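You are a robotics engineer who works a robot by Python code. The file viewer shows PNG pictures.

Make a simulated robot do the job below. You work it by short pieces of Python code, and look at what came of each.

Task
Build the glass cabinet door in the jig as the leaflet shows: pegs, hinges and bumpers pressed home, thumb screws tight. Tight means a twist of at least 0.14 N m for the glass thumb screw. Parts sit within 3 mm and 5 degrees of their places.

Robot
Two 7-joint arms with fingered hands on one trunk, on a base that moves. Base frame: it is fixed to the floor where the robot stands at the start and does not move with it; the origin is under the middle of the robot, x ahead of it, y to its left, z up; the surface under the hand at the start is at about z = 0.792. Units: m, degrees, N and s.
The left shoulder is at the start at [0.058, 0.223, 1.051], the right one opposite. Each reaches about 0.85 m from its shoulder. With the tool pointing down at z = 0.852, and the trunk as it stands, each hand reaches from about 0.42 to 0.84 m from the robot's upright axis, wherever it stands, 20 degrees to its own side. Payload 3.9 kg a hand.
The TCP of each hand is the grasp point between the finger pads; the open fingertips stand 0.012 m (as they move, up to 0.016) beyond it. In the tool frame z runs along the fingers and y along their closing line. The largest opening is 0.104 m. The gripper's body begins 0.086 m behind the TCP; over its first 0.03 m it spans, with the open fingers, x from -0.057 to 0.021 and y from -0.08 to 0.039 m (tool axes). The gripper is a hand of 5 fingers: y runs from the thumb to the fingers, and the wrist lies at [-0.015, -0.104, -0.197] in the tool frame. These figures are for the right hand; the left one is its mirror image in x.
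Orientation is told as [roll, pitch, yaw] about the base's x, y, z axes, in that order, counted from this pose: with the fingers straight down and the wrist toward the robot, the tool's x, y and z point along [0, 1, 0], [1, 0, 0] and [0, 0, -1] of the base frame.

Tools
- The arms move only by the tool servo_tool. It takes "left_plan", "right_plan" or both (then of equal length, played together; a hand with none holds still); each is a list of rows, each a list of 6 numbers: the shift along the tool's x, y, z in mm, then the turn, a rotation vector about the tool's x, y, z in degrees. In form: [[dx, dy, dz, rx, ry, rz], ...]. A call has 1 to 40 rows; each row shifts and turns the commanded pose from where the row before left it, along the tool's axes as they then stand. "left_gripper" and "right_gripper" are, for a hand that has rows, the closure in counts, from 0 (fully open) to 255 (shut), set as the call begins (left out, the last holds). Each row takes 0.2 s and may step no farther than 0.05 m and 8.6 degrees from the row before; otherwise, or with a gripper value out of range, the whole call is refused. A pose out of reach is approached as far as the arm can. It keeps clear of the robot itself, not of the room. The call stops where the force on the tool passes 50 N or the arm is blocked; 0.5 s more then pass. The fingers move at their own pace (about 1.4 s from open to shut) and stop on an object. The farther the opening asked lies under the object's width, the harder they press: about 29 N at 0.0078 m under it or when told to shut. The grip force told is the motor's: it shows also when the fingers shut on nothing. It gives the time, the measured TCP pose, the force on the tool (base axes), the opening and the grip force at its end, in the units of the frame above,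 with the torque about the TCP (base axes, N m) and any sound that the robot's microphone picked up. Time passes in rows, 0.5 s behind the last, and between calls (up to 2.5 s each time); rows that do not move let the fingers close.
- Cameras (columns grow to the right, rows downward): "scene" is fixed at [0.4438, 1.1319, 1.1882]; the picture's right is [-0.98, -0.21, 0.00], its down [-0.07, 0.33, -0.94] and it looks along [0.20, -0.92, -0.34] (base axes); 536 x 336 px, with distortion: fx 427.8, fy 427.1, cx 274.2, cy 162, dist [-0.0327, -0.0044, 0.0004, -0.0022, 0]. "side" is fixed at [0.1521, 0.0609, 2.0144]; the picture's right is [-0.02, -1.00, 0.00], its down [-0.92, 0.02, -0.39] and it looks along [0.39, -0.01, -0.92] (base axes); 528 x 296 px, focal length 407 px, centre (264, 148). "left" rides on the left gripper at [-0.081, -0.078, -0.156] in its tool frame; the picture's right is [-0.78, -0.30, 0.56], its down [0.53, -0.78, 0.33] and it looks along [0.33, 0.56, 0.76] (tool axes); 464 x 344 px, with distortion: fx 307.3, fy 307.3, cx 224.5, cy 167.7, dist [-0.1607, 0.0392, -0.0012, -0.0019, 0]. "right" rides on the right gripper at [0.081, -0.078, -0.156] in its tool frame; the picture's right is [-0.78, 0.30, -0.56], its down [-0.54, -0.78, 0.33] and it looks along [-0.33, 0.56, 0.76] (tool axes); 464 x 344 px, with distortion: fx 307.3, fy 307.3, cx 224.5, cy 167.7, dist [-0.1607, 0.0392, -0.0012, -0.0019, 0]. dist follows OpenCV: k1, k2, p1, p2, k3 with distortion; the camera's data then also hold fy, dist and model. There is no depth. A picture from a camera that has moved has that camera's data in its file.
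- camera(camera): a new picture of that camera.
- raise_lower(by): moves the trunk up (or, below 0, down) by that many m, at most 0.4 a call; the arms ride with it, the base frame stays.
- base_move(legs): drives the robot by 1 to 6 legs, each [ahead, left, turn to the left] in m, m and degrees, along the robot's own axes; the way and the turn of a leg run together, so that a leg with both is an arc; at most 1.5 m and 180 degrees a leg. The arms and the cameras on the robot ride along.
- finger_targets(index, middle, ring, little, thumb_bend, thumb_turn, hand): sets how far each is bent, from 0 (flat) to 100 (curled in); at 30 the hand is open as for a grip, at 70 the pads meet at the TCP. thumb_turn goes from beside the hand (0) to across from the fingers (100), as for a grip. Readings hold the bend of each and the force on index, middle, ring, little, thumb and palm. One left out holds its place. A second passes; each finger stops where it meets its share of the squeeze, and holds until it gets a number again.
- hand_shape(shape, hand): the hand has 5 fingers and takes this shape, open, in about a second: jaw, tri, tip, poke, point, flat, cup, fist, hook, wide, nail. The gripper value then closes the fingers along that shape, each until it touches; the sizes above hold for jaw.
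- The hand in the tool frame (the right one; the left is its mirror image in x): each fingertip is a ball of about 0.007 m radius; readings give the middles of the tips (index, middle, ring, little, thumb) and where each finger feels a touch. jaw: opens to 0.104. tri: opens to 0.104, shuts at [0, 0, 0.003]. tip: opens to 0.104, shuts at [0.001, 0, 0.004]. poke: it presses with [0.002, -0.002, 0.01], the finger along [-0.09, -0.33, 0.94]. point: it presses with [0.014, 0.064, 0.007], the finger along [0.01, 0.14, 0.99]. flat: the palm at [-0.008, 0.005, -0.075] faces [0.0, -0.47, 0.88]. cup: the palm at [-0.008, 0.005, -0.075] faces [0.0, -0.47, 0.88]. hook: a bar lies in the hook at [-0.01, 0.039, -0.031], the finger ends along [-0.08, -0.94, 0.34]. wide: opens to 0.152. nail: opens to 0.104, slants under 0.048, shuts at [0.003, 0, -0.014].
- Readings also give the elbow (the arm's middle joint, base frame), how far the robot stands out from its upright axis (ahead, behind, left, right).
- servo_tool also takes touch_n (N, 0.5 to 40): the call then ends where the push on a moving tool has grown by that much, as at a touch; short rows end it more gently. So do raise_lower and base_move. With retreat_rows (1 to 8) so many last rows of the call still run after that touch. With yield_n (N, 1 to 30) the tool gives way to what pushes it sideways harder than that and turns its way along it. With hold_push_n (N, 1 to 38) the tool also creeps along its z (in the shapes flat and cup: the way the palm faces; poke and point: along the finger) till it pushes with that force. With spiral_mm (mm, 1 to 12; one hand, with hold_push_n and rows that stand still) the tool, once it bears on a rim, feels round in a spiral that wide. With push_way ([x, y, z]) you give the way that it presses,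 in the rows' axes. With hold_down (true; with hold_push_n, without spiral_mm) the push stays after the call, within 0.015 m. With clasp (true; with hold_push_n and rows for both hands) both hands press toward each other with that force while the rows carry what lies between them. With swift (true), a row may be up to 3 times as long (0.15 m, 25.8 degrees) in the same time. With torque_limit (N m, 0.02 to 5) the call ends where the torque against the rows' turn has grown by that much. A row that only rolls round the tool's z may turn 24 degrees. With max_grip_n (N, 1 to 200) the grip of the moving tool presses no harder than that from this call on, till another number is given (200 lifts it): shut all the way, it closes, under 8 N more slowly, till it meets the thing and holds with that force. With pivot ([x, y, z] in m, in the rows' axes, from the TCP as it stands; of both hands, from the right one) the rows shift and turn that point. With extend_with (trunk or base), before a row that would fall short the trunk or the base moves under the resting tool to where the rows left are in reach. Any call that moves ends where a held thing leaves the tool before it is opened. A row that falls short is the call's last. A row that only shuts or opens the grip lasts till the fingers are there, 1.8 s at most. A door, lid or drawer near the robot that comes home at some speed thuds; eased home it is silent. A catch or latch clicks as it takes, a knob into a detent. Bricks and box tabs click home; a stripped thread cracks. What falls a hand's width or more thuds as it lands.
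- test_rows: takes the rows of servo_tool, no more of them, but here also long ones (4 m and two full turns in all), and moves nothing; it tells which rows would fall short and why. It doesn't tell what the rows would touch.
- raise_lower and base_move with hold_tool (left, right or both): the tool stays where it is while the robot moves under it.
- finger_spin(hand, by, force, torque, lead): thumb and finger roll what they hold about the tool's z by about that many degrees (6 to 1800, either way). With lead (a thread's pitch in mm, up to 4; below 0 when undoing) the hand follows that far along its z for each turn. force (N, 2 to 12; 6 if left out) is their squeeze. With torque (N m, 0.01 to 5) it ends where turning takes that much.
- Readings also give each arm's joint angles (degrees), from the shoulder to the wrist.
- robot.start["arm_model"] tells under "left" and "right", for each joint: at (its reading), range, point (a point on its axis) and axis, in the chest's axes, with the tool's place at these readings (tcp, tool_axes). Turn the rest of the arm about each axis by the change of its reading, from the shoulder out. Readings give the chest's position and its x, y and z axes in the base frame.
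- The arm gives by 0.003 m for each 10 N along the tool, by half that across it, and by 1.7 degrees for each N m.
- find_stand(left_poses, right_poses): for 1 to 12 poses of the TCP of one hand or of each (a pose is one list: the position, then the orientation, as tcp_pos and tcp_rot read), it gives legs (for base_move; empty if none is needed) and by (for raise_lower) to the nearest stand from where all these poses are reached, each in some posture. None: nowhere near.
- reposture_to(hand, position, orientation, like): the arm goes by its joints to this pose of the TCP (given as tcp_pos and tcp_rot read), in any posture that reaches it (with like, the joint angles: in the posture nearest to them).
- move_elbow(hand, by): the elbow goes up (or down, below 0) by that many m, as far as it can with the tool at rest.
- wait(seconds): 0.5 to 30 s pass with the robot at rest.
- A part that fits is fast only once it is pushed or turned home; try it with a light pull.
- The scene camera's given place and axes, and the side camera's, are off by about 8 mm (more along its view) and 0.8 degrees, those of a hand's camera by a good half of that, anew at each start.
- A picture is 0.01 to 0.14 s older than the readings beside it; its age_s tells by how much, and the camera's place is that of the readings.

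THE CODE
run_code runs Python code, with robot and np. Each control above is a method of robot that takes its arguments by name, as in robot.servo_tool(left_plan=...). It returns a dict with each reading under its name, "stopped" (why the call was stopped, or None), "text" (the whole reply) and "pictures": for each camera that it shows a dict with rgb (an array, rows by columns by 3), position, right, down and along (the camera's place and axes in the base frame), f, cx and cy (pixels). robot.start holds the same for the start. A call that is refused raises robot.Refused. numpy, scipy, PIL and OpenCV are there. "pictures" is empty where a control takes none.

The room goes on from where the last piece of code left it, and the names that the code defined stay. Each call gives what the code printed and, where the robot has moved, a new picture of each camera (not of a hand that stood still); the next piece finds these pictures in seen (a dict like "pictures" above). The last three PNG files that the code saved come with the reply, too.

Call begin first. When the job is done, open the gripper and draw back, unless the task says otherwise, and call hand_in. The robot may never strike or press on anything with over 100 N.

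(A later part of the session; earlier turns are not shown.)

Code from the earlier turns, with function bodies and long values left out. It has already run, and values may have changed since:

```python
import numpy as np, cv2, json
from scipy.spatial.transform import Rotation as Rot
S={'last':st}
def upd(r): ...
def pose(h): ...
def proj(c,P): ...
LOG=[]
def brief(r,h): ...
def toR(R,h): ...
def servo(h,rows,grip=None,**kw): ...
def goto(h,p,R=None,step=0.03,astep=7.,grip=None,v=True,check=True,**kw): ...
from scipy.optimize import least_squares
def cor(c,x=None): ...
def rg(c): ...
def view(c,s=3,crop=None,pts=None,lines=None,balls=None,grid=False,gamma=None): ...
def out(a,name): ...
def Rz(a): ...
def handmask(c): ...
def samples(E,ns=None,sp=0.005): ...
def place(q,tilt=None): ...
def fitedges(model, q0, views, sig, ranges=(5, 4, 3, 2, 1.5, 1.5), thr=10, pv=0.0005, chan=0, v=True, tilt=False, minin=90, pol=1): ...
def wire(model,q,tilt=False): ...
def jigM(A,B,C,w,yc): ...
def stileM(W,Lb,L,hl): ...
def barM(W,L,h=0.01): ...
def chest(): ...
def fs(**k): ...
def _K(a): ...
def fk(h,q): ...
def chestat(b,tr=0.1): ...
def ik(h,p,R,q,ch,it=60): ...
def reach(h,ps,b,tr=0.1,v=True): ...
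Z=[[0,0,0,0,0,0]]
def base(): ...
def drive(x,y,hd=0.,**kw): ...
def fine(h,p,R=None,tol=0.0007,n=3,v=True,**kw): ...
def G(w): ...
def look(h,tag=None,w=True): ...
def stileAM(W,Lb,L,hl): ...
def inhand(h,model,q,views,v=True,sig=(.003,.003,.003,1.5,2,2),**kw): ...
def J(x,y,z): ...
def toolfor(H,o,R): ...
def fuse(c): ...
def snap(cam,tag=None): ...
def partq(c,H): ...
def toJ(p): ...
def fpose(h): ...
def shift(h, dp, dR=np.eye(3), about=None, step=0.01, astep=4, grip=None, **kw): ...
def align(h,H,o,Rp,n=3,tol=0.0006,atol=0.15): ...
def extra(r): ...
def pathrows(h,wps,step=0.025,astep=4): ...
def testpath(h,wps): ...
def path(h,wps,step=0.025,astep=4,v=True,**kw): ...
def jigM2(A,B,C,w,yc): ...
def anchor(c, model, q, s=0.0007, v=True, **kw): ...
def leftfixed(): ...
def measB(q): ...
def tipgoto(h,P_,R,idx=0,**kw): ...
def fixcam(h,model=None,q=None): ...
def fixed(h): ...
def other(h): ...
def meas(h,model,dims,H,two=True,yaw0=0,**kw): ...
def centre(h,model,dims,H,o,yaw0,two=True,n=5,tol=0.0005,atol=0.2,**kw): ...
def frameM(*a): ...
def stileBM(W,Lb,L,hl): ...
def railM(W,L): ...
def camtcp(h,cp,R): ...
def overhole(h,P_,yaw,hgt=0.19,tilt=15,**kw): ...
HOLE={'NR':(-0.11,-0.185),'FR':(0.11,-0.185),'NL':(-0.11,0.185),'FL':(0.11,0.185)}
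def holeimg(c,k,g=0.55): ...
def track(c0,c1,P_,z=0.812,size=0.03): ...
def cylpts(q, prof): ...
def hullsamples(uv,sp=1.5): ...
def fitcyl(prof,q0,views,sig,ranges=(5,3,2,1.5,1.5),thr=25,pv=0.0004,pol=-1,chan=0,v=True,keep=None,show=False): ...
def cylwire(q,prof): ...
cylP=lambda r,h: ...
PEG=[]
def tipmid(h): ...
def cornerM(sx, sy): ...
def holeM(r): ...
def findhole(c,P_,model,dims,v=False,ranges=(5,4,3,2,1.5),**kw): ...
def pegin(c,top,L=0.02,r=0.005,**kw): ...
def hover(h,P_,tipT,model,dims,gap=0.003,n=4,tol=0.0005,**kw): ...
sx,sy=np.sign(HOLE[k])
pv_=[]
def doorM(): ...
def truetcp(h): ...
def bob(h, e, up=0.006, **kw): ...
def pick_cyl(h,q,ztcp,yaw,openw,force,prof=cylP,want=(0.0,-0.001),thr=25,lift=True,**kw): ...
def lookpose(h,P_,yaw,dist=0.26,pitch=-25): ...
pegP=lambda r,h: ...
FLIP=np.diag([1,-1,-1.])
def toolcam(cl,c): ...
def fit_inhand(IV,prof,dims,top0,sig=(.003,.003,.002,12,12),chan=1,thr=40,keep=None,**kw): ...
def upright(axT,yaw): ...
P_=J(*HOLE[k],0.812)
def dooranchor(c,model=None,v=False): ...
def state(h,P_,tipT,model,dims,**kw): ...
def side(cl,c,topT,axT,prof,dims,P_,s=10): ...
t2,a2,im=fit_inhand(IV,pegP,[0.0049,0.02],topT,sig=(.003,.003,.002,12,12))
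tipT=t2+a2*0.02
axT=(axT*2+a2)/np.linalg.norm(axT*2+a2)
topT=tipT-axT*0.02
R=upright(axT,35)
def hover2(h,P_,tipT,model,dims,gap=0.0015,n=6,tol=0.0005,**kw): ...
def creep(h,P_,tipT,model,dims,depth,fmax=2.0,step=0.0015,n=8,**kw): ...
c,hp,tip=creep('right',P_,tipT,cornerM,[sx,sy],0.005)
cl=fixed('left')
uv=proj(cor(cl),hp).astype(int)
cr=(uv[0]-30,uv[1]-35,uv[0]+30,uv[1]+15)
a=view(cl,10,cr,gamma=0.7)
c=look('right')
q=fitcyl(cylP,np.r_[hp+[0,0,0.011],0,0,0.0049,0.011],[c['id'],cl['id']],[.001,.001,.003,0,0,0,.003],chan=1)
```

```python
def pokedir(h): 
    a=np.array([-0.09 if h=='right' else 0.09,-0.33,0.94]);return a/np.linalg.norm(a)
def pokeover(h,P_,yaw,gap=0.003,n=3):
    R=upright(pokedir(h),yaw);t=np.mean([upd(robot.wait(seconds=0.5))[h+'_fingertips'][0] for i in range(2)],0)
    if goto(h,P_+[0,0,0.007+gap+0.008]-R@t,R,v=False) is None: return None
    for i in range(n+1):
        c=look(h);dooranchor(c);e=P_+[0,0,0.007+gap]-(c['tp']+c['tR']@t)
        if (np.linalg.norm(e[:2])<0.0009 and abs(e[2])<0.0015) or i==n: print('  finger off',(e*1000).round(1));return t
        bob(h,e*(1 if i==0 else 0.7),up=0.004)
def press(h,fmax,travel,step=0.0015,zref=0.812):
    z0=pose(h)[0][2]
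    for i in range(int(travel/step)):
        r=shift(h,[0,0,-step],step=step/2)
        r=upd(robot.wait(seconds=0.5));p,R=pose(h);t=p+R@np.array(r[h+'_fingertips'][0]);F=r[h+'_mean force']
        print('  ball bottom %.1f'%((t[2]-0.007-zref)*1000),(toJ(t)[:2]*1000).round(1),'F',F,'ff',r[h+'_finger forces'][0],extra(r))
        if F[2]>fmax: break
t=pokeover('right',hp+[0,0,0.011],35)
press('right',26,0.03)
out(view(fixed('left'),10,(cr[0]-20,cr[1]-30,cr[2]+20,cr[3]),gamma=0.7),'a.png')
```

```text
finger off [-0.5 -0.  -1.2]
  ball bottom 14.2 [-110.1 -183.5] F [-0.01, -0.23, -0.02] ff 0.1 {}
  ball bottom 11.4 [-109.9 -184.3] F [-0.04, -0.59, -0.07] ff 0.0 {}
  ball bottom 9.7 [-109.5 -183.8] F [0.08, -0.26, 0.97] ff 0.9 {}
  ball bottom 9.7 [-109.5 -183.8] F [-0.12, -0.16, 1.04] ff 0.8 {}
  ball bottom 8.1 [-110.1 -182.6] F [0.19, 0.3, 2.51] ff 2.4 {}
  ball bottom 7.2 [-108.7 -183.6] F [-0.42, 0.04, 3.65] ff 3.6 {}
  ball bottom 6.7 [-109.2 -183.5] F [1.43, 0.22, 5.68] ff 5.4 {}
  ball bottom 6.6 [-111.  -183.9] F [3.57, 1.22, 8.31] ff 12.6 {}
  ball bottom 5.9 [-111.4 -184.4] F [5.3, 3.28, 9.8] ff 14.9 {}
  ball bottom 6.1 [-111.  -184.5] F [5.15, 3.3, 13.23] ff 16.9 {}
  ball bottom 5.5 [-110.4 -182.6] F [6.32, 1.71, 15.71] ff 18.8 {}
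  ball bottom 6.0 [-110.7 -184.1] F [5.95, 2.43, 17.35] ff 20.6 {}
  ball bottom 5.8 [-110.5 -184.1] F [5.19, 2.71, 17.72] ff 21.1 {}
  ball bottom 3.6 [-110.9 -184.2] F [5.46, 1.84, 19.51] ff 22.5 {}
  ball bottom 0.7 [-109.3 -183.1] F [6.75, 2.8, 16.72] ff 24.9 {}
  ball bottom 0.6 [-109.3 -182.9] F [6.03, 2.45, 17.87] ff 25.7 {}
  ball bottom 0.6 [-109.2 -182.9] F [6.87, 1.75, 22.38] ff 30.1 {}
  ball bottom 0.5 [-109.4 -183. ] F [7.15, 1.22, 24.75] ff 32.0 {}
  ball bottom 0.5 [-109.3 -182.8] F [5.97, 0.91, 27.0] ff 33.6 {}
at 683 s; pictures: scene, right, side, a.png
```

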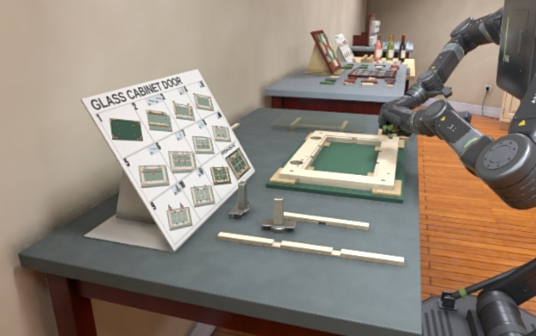

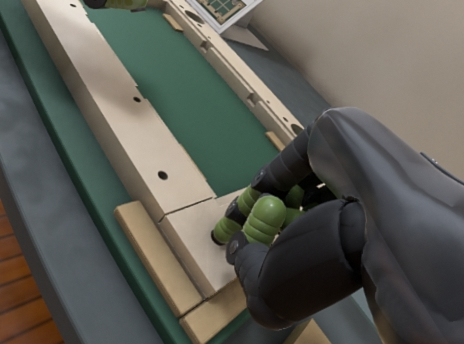

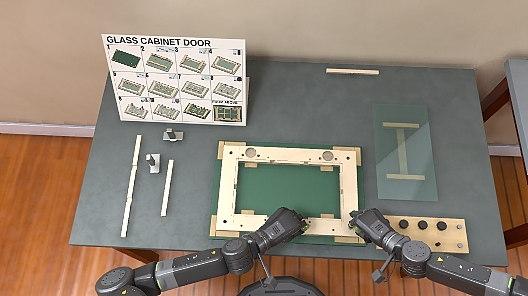

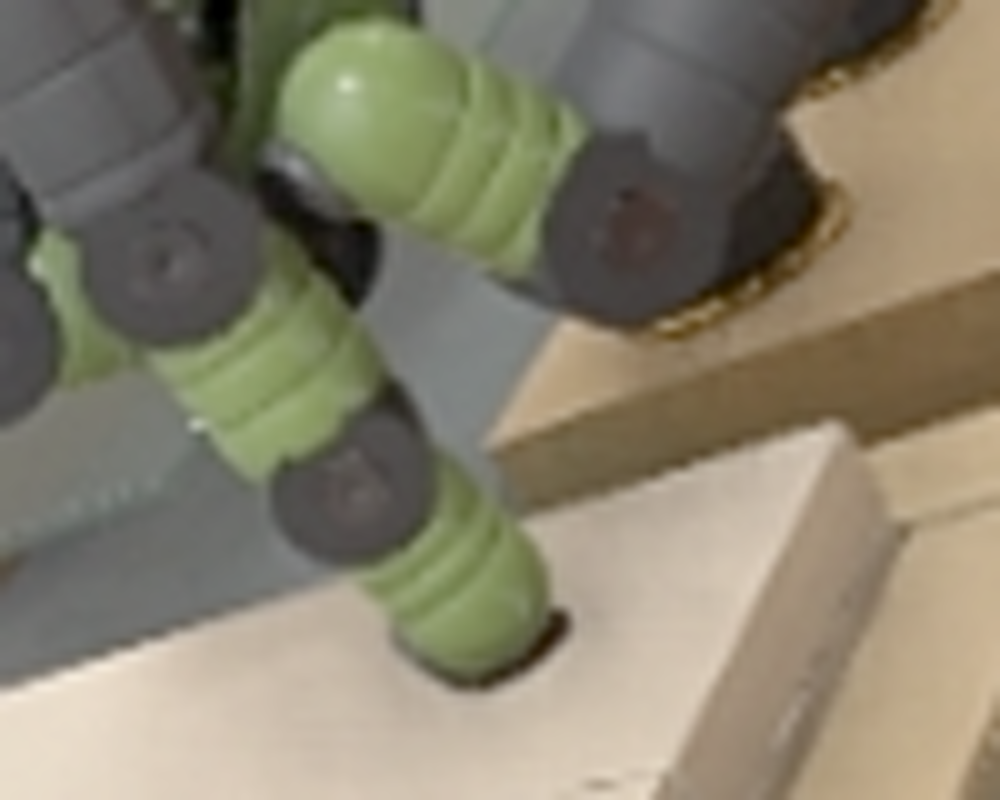

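```python
shift('right',[0,0,0.015],step=0.004);shift('right',[0,0,0.03],step=0.01)
cl=fixed('left');c=look('right');dooranchor(c)
uv2=proj(cor(c),hp).astype(int)
out(np.hstack([view(cl,14,(uv[0]-25,uv[1]-20,uv[0]+25,uv[1]+20),gamma=0.6),view(c,14,(uv2[0]-25,uv2[1]-20,uv2[0]+25,uv2[1]+20),gamma=0.6)]),'a.png')
```

```text
at 686 s; pictures: scene, right, side, a.png
```

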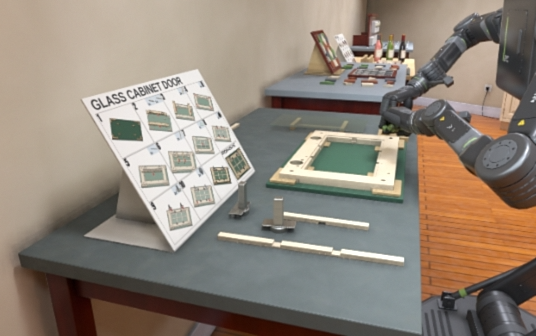

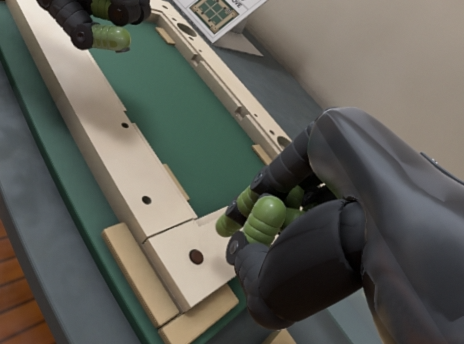

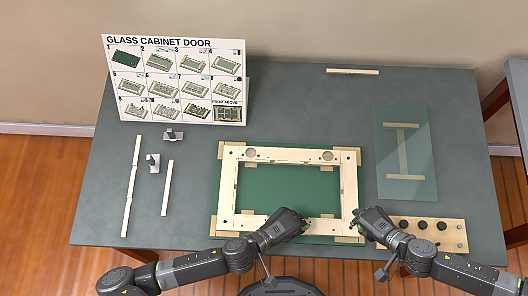

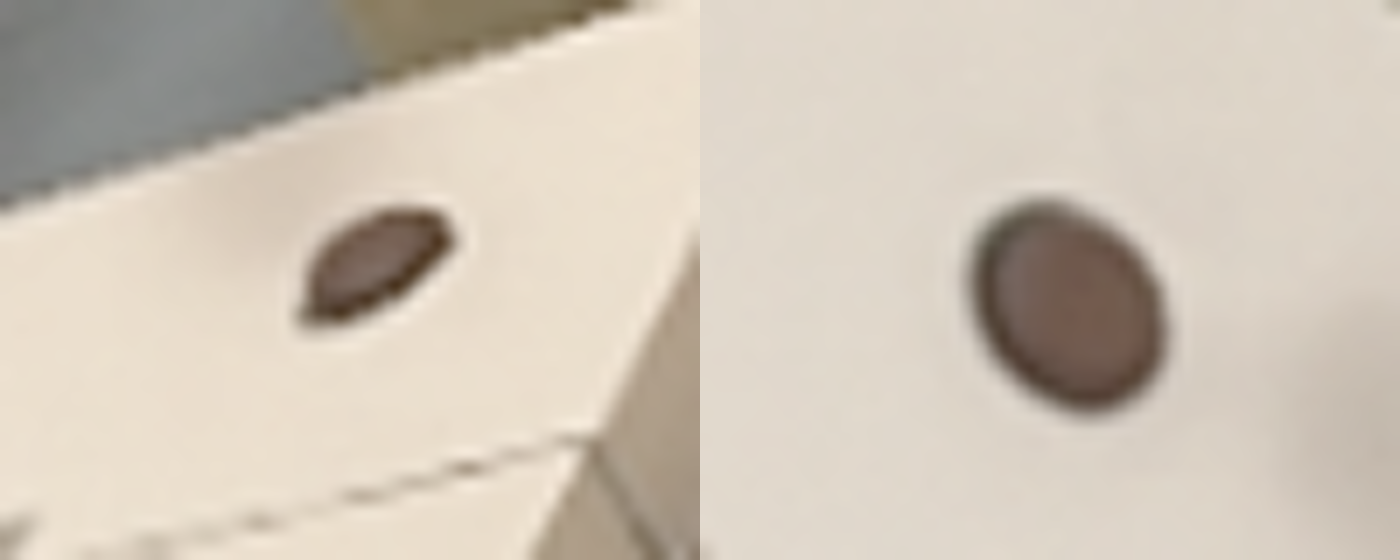

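```python
ids=[c_['id'] for c_ in pv_]+[S['pickpic']['id'],c['id']]
for i in ids[:2]: dooranchor(LOG[i])
def lyingP(r,h,ch=0.0012): return [(h/2,r-ch),(h/2-ch,r),(-h/2+ch,r),(-h/2,r-ch)]
QL=fitcyl(lyingP,[0.444,-0.2565,0.785,0,90,0.005,0.021],ids[:3],[.002,.002,.001,0,0,.001,.002],chan=1,thr=12)
def fitlying(ids,x,y,yaw,**kw):
    best=None
    vs=[]
    for i in ids:
        d=cor(LOG[i]);Q=(Rz(yaw)@Rot.from_euler('y',90,degrees=True).as_matrix()).T;e=dict(d);e['position']=Q@(d['position']-[x,y,0.785])
        for a in('right','down','along'): e[a]=Q@np.array(d[a])
        e['id']=len(LOG);e['cam']='virt';LOG.append(e);vs.append(e['id'])
    q=fitcyl(lyingP,[0,0,0,0,0,0.005,0.021],vs,[.0005,.002,.002,8,0,.001,.002],chan=1,thr=12,**kw)
    Pc=Q.T@q[:3]+[x,y,0.785];ax=Q.T@Rot.from_euler('xy',q[3:5],degrees=True).apply([0,0,1])
    ims=[]
    for i in vs:
        uv=proj(LOG[i],q[:3]).astype(int);ims.append(view(LOG[i],10,(uv[0]-25,uv[1]-25,uv[0]+25,uv[1]+25),gamma=0.6,lines=cylwire(q,lyingP)))
    return Pc,np.degrees(np.arctan2(ax[1],ax[0])),q[5:],ims
Pc,ya,dm,ims=fitlying(ids[:2],0.444,-0.2565,7);print(Pc,ya,dm);out(np.hstack(ims),'a.png')
```

```text
cyl [ 0.4435 -0.2538  0.7855  0.     90.      0.0067  0.0212] [30, 40, 11]
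cyl [-0.      0.0018 -0.0002 -0.6258  0.      0.0067  0.0211] [28, 38]
[ 0.4435 -0.2547  0.785 ] 7.625764383630887 [0.0067 0.0211]
at 686 s; pictures: a.png
```

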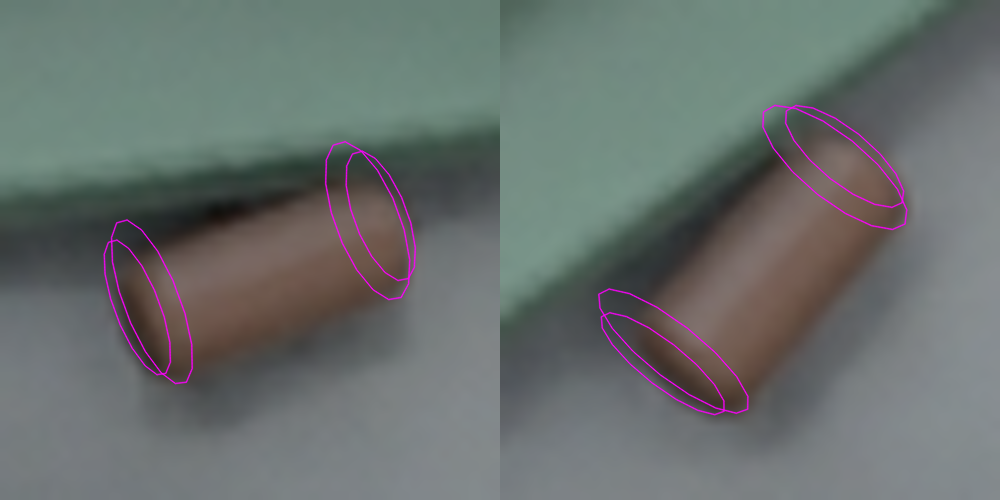

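```python
red=lambda a:np.clip((a[...,0]-a[...,1])/(a.sum(-1)/3+15)*200,0,50)
def fitlying(ids,x,y,yaw,z=0.785,sig=(.0005,.002,.002,8,0,.0005,.002),L=0.021,**kw):
    vs=[]
    for i in ids:
        d=cor(LOG[i]);Q=(Rz(yaw)@Rot.from_euler('y',90,degrees=True).as_matrix()).T;e=dict(d);e['position']=Q@(d['position']-[x,y,z])
        for a in('right','down','along'): e[a]=Q@np.array(d[a])
        e['id']=len(LOG);e['cam']='virt';LOG.append(e);vs.append(e['id'])
    q=fitcyl(lyingP,[0,0,0,0,0,0.0049,L],vs,sig,chan=red,pol=1,thr=10,**kw)
    Pc=Q.T@q[:3]+[x,y,z];ax=Q.T@Rot.from_euler('xy',q[3:5],degrees=True).apply([0,0,1])
    ims=[]
    for i in vs:
        uv=proj(LOG[i],q[:3]).astype(int);ims.append(view(LOG[i],10,(uv[0]-25,uv[1]-25,uv[0]+25,uv[1]+25),gamma=0.6,lines=cylwire(q,lyingP)))
    return Pc,np.degrees(np.arctan2(ax[1],ax[0])),q[5:],ims
Pc,ya,dm,ims=fitlying(ids[:2],0.444,-0.2565,7);print(Pc,ya,dm);out(np.hstack(ims),'a.png')
```

```text
cyl [-0.      0.0005 -0.0001 -0.3594  0.      0.0051  0.0209] [52, 55]
[ 0.4439 -0.256   0.785 ] 7.359406821542742 [0.0051 0.0209]
at 686 s; pictures: a.png
```

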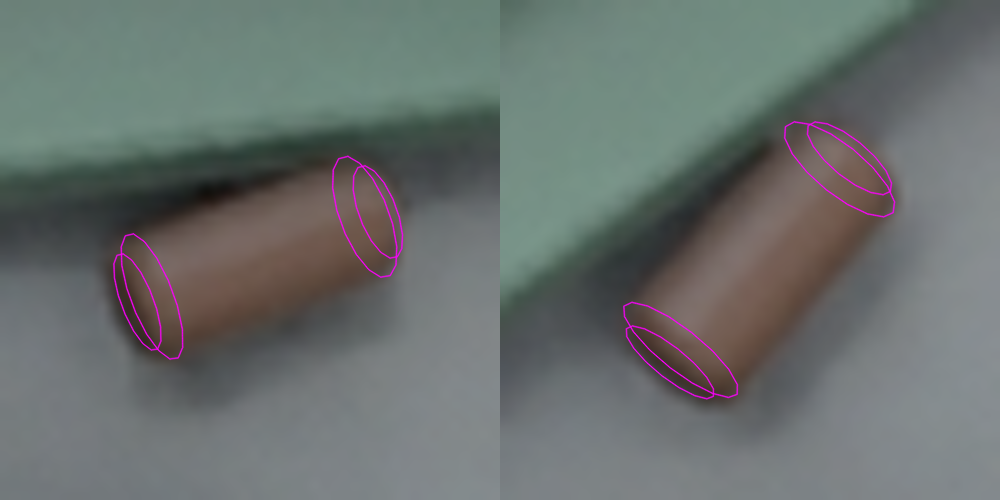

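```python
PL=0.0215
def pick2(h,q,depth,R,openw,force,gT,prof=cylP,thr=25,lift=True,**kw):
    # the tool point gT goes onto the axis, 'depth' under the top
    R=toR(R,h);gT=np.array(gT);tgt=np.array([q[0],q[1],q[2]-depth])
    r=fine(h,tgt+[0,0,0.02]-R@gT,R,grip=G(openw),tol=0.002,v=False)
    if r is None: return None
    for i in range(5):
        c=look(h);qq=fitcyl(prof,q,[c['id']],[.003,.003]+[0]*(len(q)-2),pv=1e-6,v=False,thr=thr,**kw)
        e=qq[:3]-[0,0,depth]-(c['tp']+c['tR']@gT);print('  off',(c['tR'].T@e*1000).round(1))
        if (i>0 and np.abs(e[:2]).max()<0.0008 and abs(e[2])<0.001) or i==4: break
        r=bob(h,e*(1 if i==0 else 0.7),up=0.004,**({'touch_n':3} if i==0 else {}))
        if r['stopped']: print('STOPPED',r['stopped']);return None
    S['pickpic']=c
    r=servo(h,Z*6,255,max_grip_n=force);brief(r,h);print(r.get(h+'_touch'))
    top=c['tR'].T@(qq[:3]-c['tp']);ax=c['tR'].T@[0,0,-1.]
    if lift: r=shift(h,[0,0,0.012],step=0.002);r=shift(h,[0,0,0.03],step=0.008);brief(r,h)
    return top,ax
def calib(spot,prof,dims,top,ax,L,yaws=(90,60,30),sig=(.002,.002,.001,6,6),**kw):
    IV=[]
    for yw in yaws:
        R=upright(ax,yw)
        if goto('right',spot-R@(top+ax*L),R,v=False) is None: continue
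        c=look('right');dooranchor(c);IV.append((c,fixed('left')))
    ids=[toolcam(cl,c) for c,cl in IV];a=-(FLIP@ax)
    q0=np.r_[FLIP@top,-np.degrees(np.arcsin(a[1])),np.degrees(np.arctan2(a[0],a[2])),dims]
    q0[3:5]=least_squares(lambda t:Rot.from_euler('xy',t,degrees=True).apply([0,0,1])-a,q0[3:5]).x
    kw=dict(dict(chan=1,thr=35),**kw)
    q=fitcyl(prof,q0,ids,list(sig)+[0]*len(dims),ranges=(4,3,2,1.5,1.5),pv=0.0002,**kw)
    ax=FLIP@Rot.from_euler('xy',q[3:5],degrees=True).apply([0,0,-1]);top=FLIP@q[:3];ims=[]
    for i in ids:
        uv=proj(LOG[i],q[:3]+[0,0,-0.01]).astype(int);ims.append(view(LOG[i],8,(uv[0]-30,uv[1]-35,uv[0]+30,uv[1]+25),gamma=0.7,lines=cylwire(q,prof)))
    print('top',top,'ax',ax,'tip',top+ax*L);S['IV']=IV
    return top,ax,np.hstack(ims)
goto('right',[0.37,-0.36,0.87],[0,-9,45],v=False)
upd(robot.hand_shape(shape='tri',hand='right'))
topT,axT=pick2('right',PEG[2],0.006,[0,-9,45],0.024,12,(0,0.0015,0.0035))
SPOT=J(-0.11,-0.185,0.84)
goto('right',[0.38,-0.25,0.87],v=False)
topT,axT,im=calib(SPOT,pegP,[0.0049,PL],topT,axT,PL);out(im,'a.png')
```

```text
off [-0.6 -2.6 21.2]
STOPPED stopped in row 7 (right hand): the force on the tool changed by as much as was asked; the commanded pose now lies on the row's line, as far along as the tool got
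Traceback (most recent call last):
  File "code81", line 37, in <module>
    topT,axT=pick2('right',PEG[2],0.006,[0,-9,45],0.024,12,(0,0.0015,0.0035))
    ^^^^^^^^
TypeError: cannot unpack non-iterable NoneType object
at 693 s; pictures: scene, right, side
```

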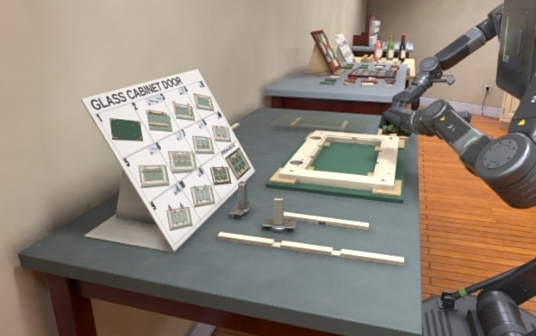

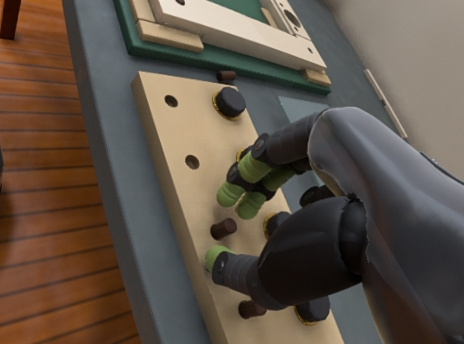

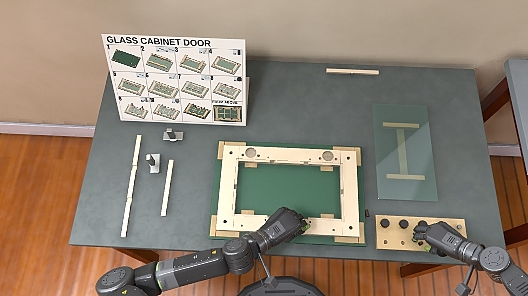

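```python
brief(S['last'],'right');shift('right',[0,0,0.02],step=0.005)
topT,axT=pick2('right',PEG[2],0.0052,[0,-4,45],0.020,12,(0,0.001,0.0035))
SPOT=J(-0.11,-0.185,0.84)
goto('right',[0.38,-0.25,0.87],v=False)
topT,axT,im=calib(SPOT,pegP,[0.0049,PL],topT,axT,PL);out(im,'a.png')
```

```text
right pos [0.3451, -0.3971, 0.8114] rot [-0.2, -8.9, 45.1] F [0.4, 0.3, 0.5] T [0.01, 0.01, -0.04] w 0.0238 gf 0.0 ff [0.1, 0.1, 0.0, 0.1, 0.4, 0.1] stopped stopped in row 7 (right hand): the force on the tool changed by as much as was asked; the commanded pose now lies on the row's line, as far along as the tool got {}
  off [ 0.6 -0.6 20.8]
STOPPED stopped in row 7 (right hand): the force on the tool changed by as much as was asked; the commanded pose now lies on the row's line, as far along as the tool got
Traceback (most recent call last):
  File "code82", line 3, in <module>
    topT,axT=pick2('right',PEG[2],0.0052,[0,-4,45],0.020,12,(0,0.001,0.0035))
    ^^^^^^^^
TypeError: cannot unpack non-iterable NoneType object
at 700 s; pictures: scene, right, side
```

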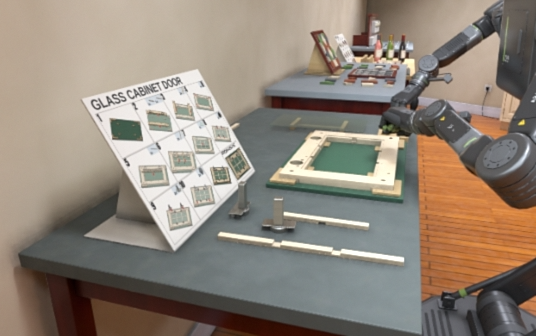

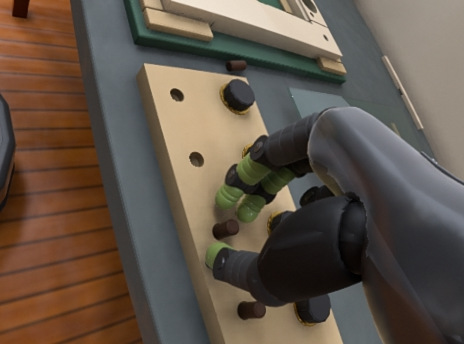

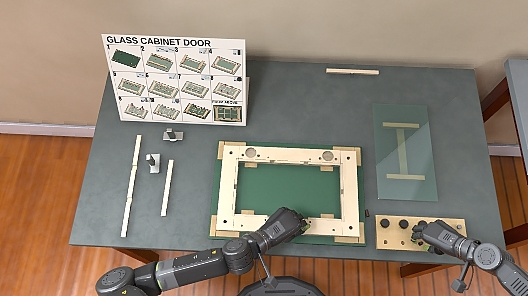

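```python
brief(S['last'],'right');shift('right',[0,0,0.02],step=0.005)
res_=pick2('right',PEG[2],0.0042,[0,0,45],0.022,12,(0,0.001,0.0035))
if res_:
    topT,axT=res_
    SPOT=J(-0.11,-0.185,0.84)
    goto('right',[0.38,-0.25,0.87],v=False)
    topT,axT,im=calib(SPOT,pegP,[0.0049,PL],topT+[0,0.001,0],np.array([0,-0.1,0.995]),PL);out(im,'a.png')
```

```text
right pos [0.3449, -0.3958, 0.8101] rot [-0.4, -4.0, 45.0] F [0.8, -0.2, 1.3] T [0.01, 0.06, 0.0] w 0.0192 gf 0.1 ff [0.0, 0.0, 0.1, 0.0, 1.7, 0.0] stopped stopped in row 7 (right hand): the force on the tool changed by as much as was asked; the commanded pose now lies on the row's line, as far along as the tool got {}
  off [-0.1 -0.6 20.1]
  off [-2.4  0.5  2.6]
  off [ 0.5 -1.  -0.9]
  off [ 0.2  0.1 -0.1]
right pos [0.3455, -0.3977, 0.8077] rot [-0.1, 0.3, 45.0] F [-2.7, -1.0, 2.1] T [0.03, 0.04, 0.0] w 0.0002 gf 11.8 ff [10.3, 4.0, 0.1, 0.0, 10.2, 0.1] stopped None {}
[[0.005, 0.0057, 0.0051], [-0.0046, 0.0051, -0.0009], None, None, [-0.0014, 0.0002, 0.0024]]
right pos [0.3465, -0.3985, 0.8512] rot [-0.1, 0.3, 45.0] F [-1.2, -0.2, -0.4] T [0.0, -0.02, 0.01] w 0.0002 gf 12.1 ff [0.0, 0.0, 0.0, 0.0, 0.0, 0.1] stopped None {}
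cyl [ 0.0002 -0.0021  0.0008  5.7391 -0.      0.0049  0.0215] [0, 0, 0]
top [ 0.0002  0.0021 -0.0008] ax [ 0.    -0.1    0.995] tip [ 0.0002 -0.      0.0206]
at 722 s; pictures: scene, right, side, a.png
```

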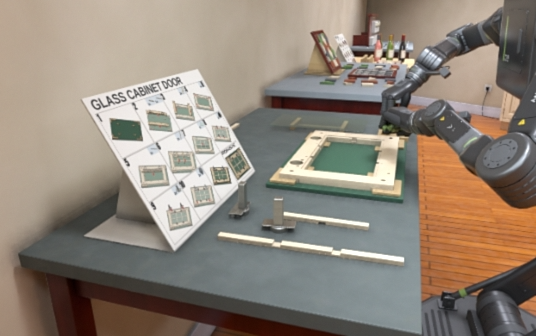

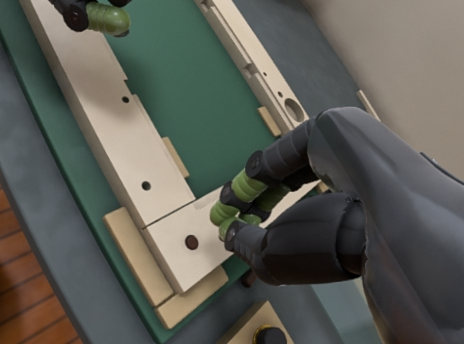

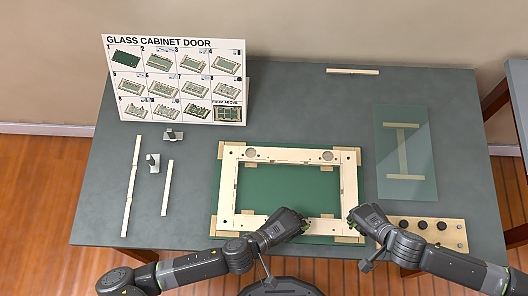

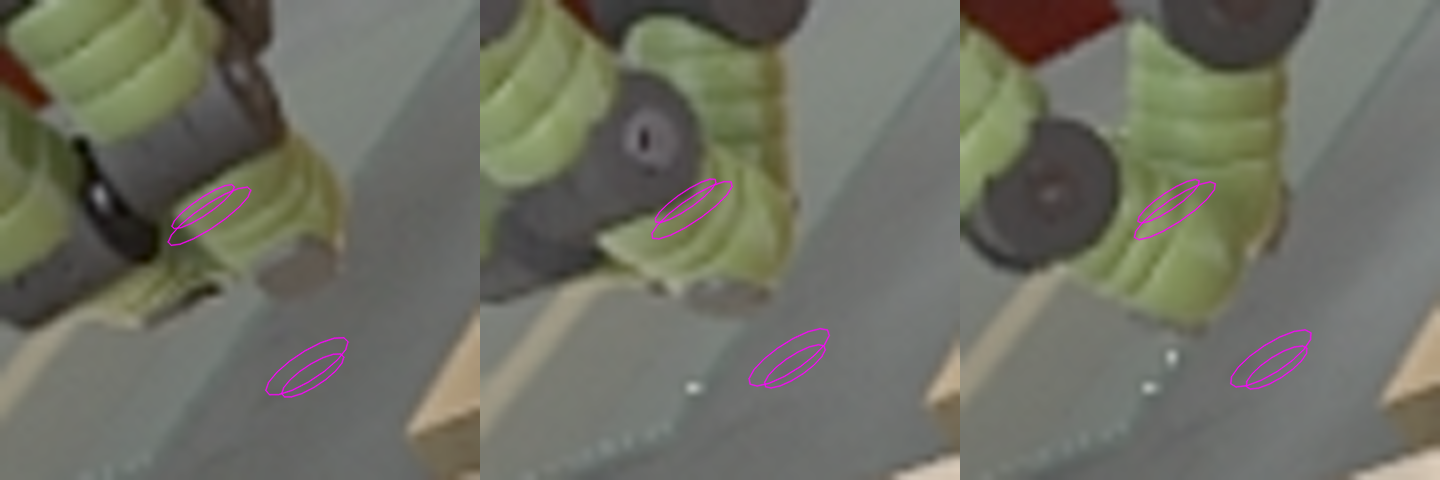

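```python
servo('right',Z*2,G(0.03))
goto('right',[0.39,-0.30,0.88],[0,0,30],v=False)
goto('right',[0.37,-0.46,0.88],[0,0,30],v=False);c=look('right')
out(view(c,3,gamma=0.8),'a.png');out(view(snap('side'),8,(350,190,490,270)),'b.png')
```

```text
!! off by 4.2 mm 0.3 deg {}
at 727 s; pictures: scene, right, side, a.png, b.png
```

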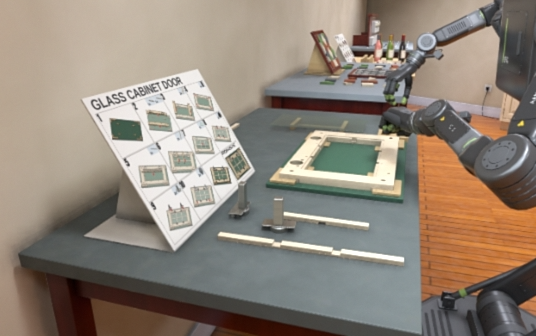

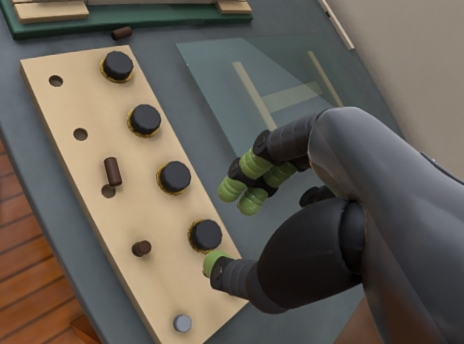

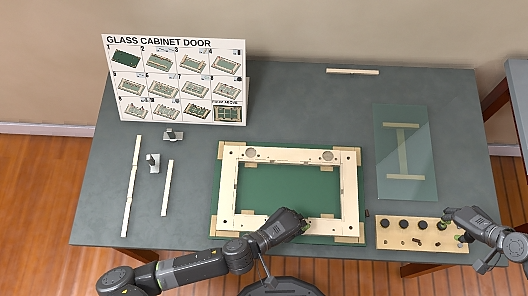

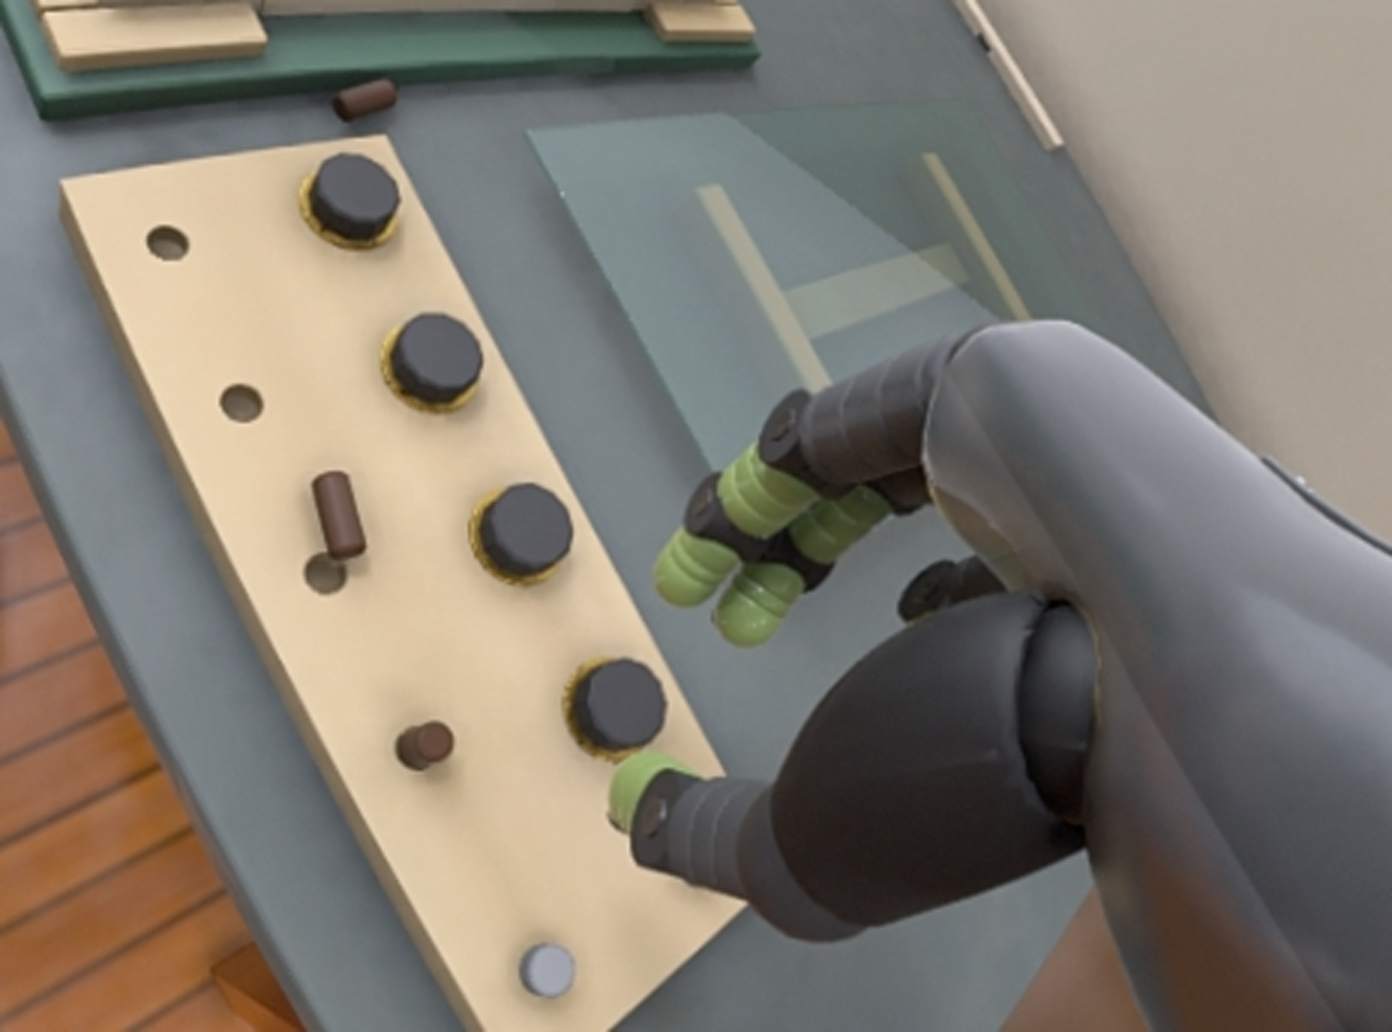

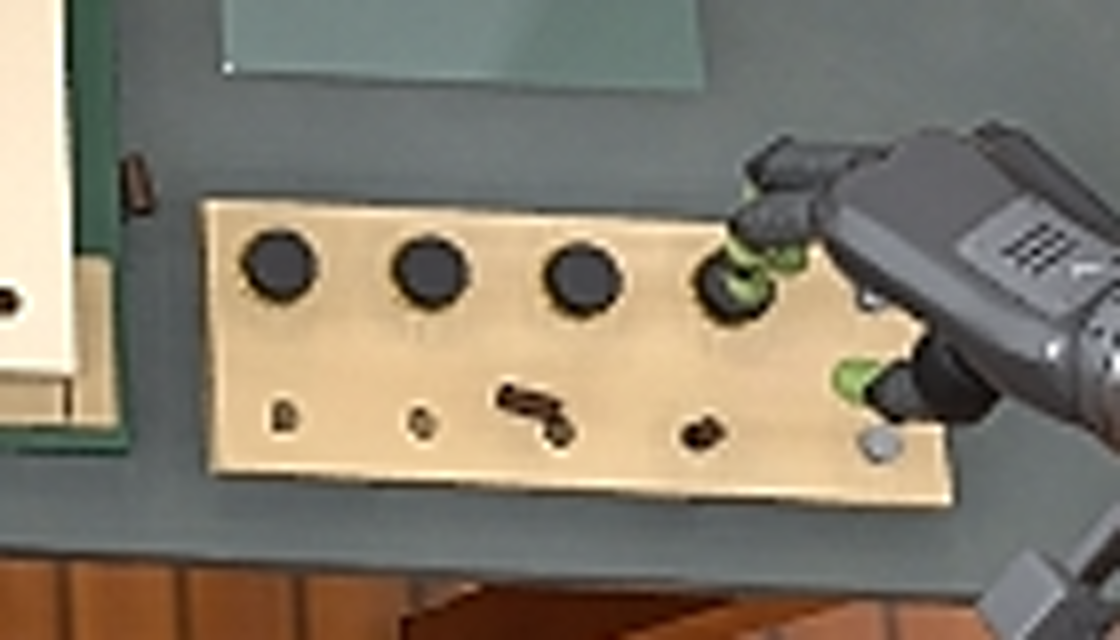

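```python
upd(robot.hand_shape(shape='tip',hand='right'))
res_=pick2('right',PEG[3],0.005,[0,0,45],0.022,7,(0.0003,-0.001,0.0035),lift=False)
if res_:
    topT,axT=res_
    shift('right',[0,0,0.003],step=0.001);c=look('right');brief(S['last'],'right');print(S['last']['right_touch'],S['last']['right_fingertips'])
    out(view(c,8,(180,190,270,280),gamma=0.7,lines=cylwire(np.r_[c['tp']+c['tR']@topT,0,0,0.0049,PL],pegP)),'a.png')
```

```text
off [ 0.4  1.8 20.7]
  off [1.6 0.8 1.6]
  off [0.1 1.5 0.5]
  off [ 1.4 -1.2 -0.9]
  off [0.2 0.5 0.2]
right pos [0.3427, -0.4465, 0.8088] rot [-0.2, 0.0, 45.1] F [-0.2, 0.4, 0.2] T [0.04, 0.0, -0.03] w 0.0093 gf 6.6 ff [5.9, 0.1, 0.1, 0.0, 6.1, 0.1] stopped None {}
[[0.0005, 0.0052, 0.0026], None, None, None, [-0.0001, -0.0033, 0.0031]]
right pos [0.3434, -0.446, 0.8109] rot [-0.2, 0.0, 45.1] F [0.4, 0.2, -0.7] T [0.01, 0.0, 0.02] w 0.0093 gf 7.0 ff [5.9, 0.1, 0.0, 0.0, 5.9, 0.1] stopped None {}
[[0.0009, 0.0046, 0.0036], None, None, None, [0.0007, -0.0035, 0.0041]] [[0.0005, 0.0098, 0.0038], [-0.0075, -0.0027, -0.0572], [-0.0249, -0.0051, -0.0647], [-0.0375, -0.0062, -0.0701], [0.0003, -0.0104, 0.003]]
at 742 s; pictures: scene, right, side, a.png
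```

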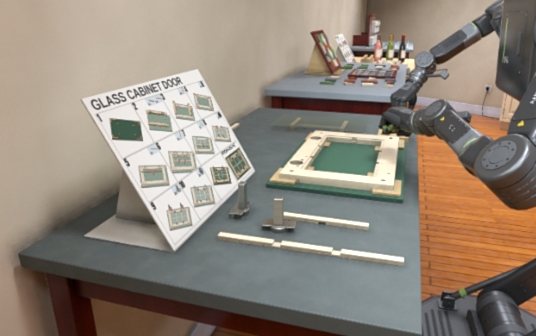

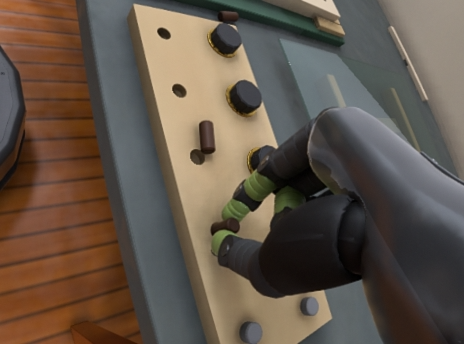

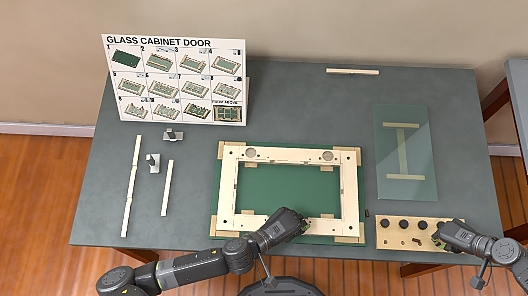

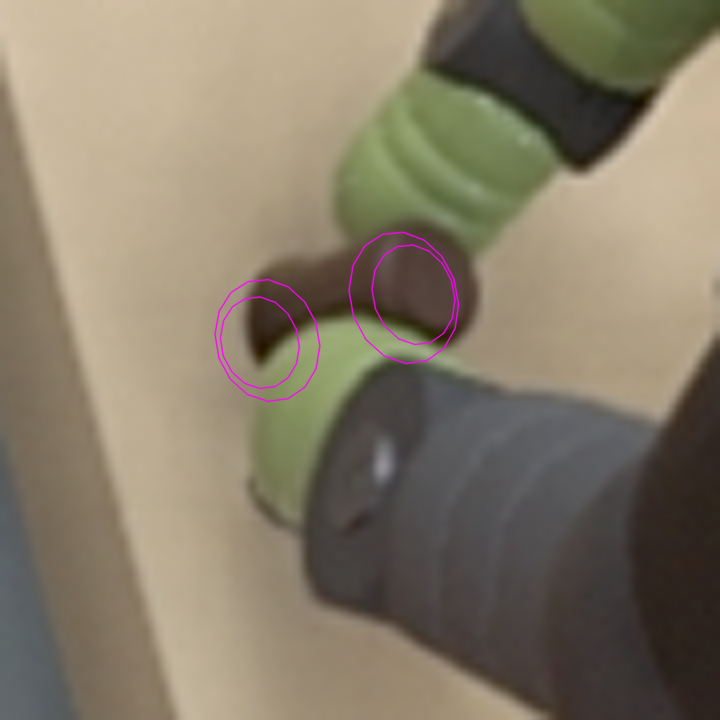

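```python
def calib(spot,prof,dims,top,ax,L,yaws=(90,60,30),sig=(.002,.002,.001,6,6),own=True,Rf=None,**kw):
    IV=[]
    for yw in yaws:
        R=Rf(yw) if Rf else upright(ax,yw)
        if goto('right',spot-R@(top+ax*L),R,v=False) is None: continue
        c=look('right');dooranchor(c);IV.append((c,fixed('left')))
    ids=[toolcam(cl,c) for c,cl in IV]+([toolcam(c,c)] if own else []);a=-(FLIP@ax)
    q0=np.r_[FLIP@top,0,0,dims]
    q0[3:5]=least_squares(lambda t:Rot.from_euler('xy',t,degrees=True).apply([0,0,1])-a,q0[3:5]).x
    kw=dict(dict(chan=1,thr=30),**kw)
    q=fitcyl(prof,q0,ids,list(sig)+[0]*len(dims),ranges=(4,3,2,1.5,1.5),pv=0.0002,**kw)
    ax=FLIP@Rot.from_euler('xy',q[3:5],degrees=True).apply([0,0,-1]);top=FLIP@q[:3];ims=[]
    for i in ids:
        uv=proj(LOG[i],FLIP@(top+ax*L/2)).astype(int);ims.append(view(LOG[i],7,(uv[0]-30,uv[1]-30,uv[0]+30,uv[1]+30),gamma=0.7,lines=cylwire(q,prof)))
    print('top',top,'ax',ax,'tip',top+ax*L);S['IV']=IV
    return top,ax,np.hstack(ims)
r=shift('right',[0,0,0.010],step=0.002);r=shift('right',[0,0,0.03],step=0.008);brief(r,'right')
SPOT=J(-0.11,-0.185,0.835)
goto('right',[0.39,-0.26,0.865],v=False,step=0.02)
topT,axT,im=calib(SPOT,pegP,[0.0049,PL],np.array([0.0003,0.0005,-0.0017]),np.array([0,0,1.]),PL);out(im,'a.png')
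```

```text
right pos [0.3427, -0.4453, 0.8517] rot [-0.3, 0.0, 45.1] F [-0.4, 0.4, -0.4] T [0.05, 0.02, -0.02] w 0.01 gf 6.5 ff [5.8, 0.0, 0.0, 0.1, 5.8, 0.1] stopped None {}
cyl [ 0.0009  0.0004  0.0035  3.1821 -0.2212  0.0049  0.0215] [29, 36, 36, 39]
top [ 0.0009 -0.0004 -0.0035] ax [ 0.0039 -0.0555  0.9985] tip [ 0.001  -0.0016  0.018 ]
at 754 s; pictures: scene, right, side, a.png
```

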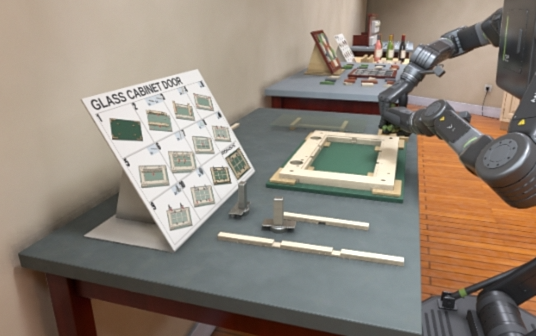

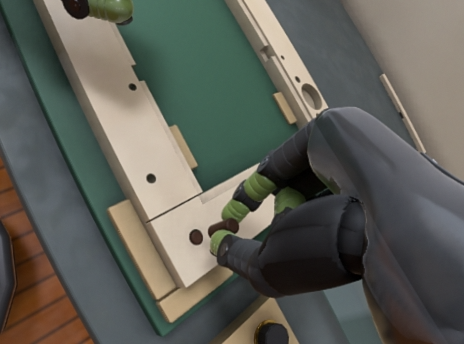

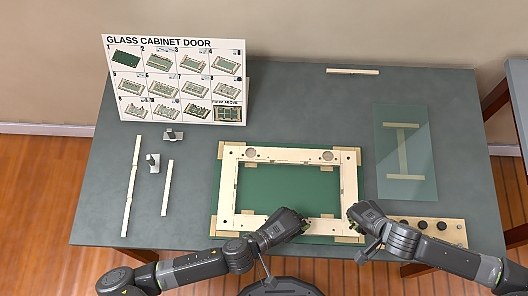

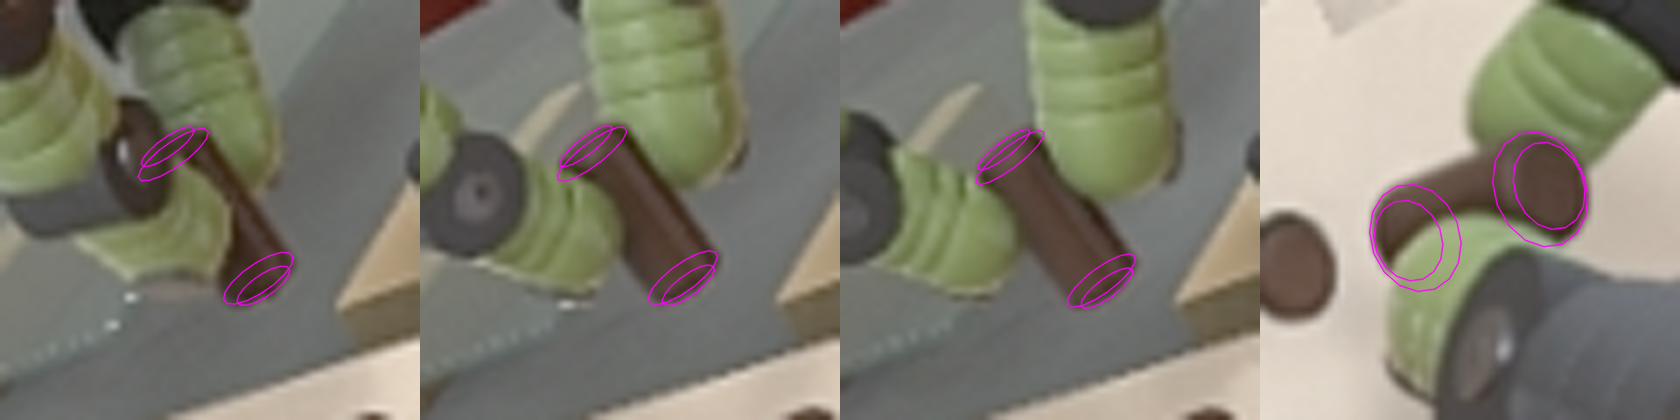

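```python
tipT=topT+axT*PL
k='FR';P_=J(*HOLE[k],0.812);sx,sy=np.sign(HOLE[k]);R=upright(axT,60)
path('right',[(P_+[0,0,0.025]-R@tipT,R),(P_+[0,0,0.012]-R@tipT,R)],v=False,step=0.02)
c,hp,tip=hover2('right',P_,tipT,cornerM,[sx,sy])
def ownview(c,topT,axT,prof,dims,hp,r=0.0053,s=8):
    top=c['tp']+c['tR']@topT;a=-(c['tR']@axT);t=least_squares(lambda t:Rot.from_euler('xy',t,degrees=True).apply([0,0,1])-a,[0,0]).x
    uv=proj(cor(c),hp).astype(int);cr=(uv[0]-35,uv[1]-40,uv[0]+45,uv[1]+35)
    return np.hstack([view(c,s,cr,gamma=0.7),view(c,s,cr,gamma=0.7,lines=cylwire(np.r_[top,t,dims],prof)+wire(holeM,np.r_[hp,0,r]))])
a=ownview(c,topT,axT,pegP,[0.0049,PL],hp)
c,hp,tip=creep('right',P_,tipT,cornerM,[sx,sy],0.002,fmax=1.0,step=0.0012)
out(np.vstack([a,ownview(c,topT,axT,pegP,[0.0049,PL],hp)]),'a.png');brief(S['last'],'right')
```

```text
tip-hole [-1.7  0.1 11.8] hole [ 109.5 -185.3  812. ] F [0.2, 0.35, -0.01]
  tip-hole [1.3 0.5 2.2] hole [ 109.5 -185.2  812. ] F [-0.28, -0.03, -0.14]
  tip-hole [-0.1  1.   2.2] hole [ 109.6 -185.4  812. ] F [0.05, 0.51, -0.06]
  tip-hole [ 0.4 -0.9  0.6] hole [ 109.4 -185.3  812. ] F [-0.27, -0.18, 0.02]
  tip-hole [-0.1  0.3  1.7] hole [ 109.5 -185.3  812. ] F [0.2, -0.23, 0.07]
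  tip-hole [-0.9  0.1  0.3] hole [ 109.7 -184.9  812. ] F [-0.32, -0.13, -0.05]
  tip-hole [-0.2  0.1 -0.8] hole [ 109.6 -185.   812. ] F [0.05, -0.52, 1.74]
right pos [0.616, -0.2116, 0.8282] rot [-0.2, -3.3, 59.8] F [-0.1, -1.0, 2.2] T [0.03, 0.03, 0.03] w 0.0096 gf 6.9 ff [6.0, 0.0, 0.0, 0.0, 6.4, 0.0] stopped None {}
at 767 s; pictures: scene, right, side, a.png
```

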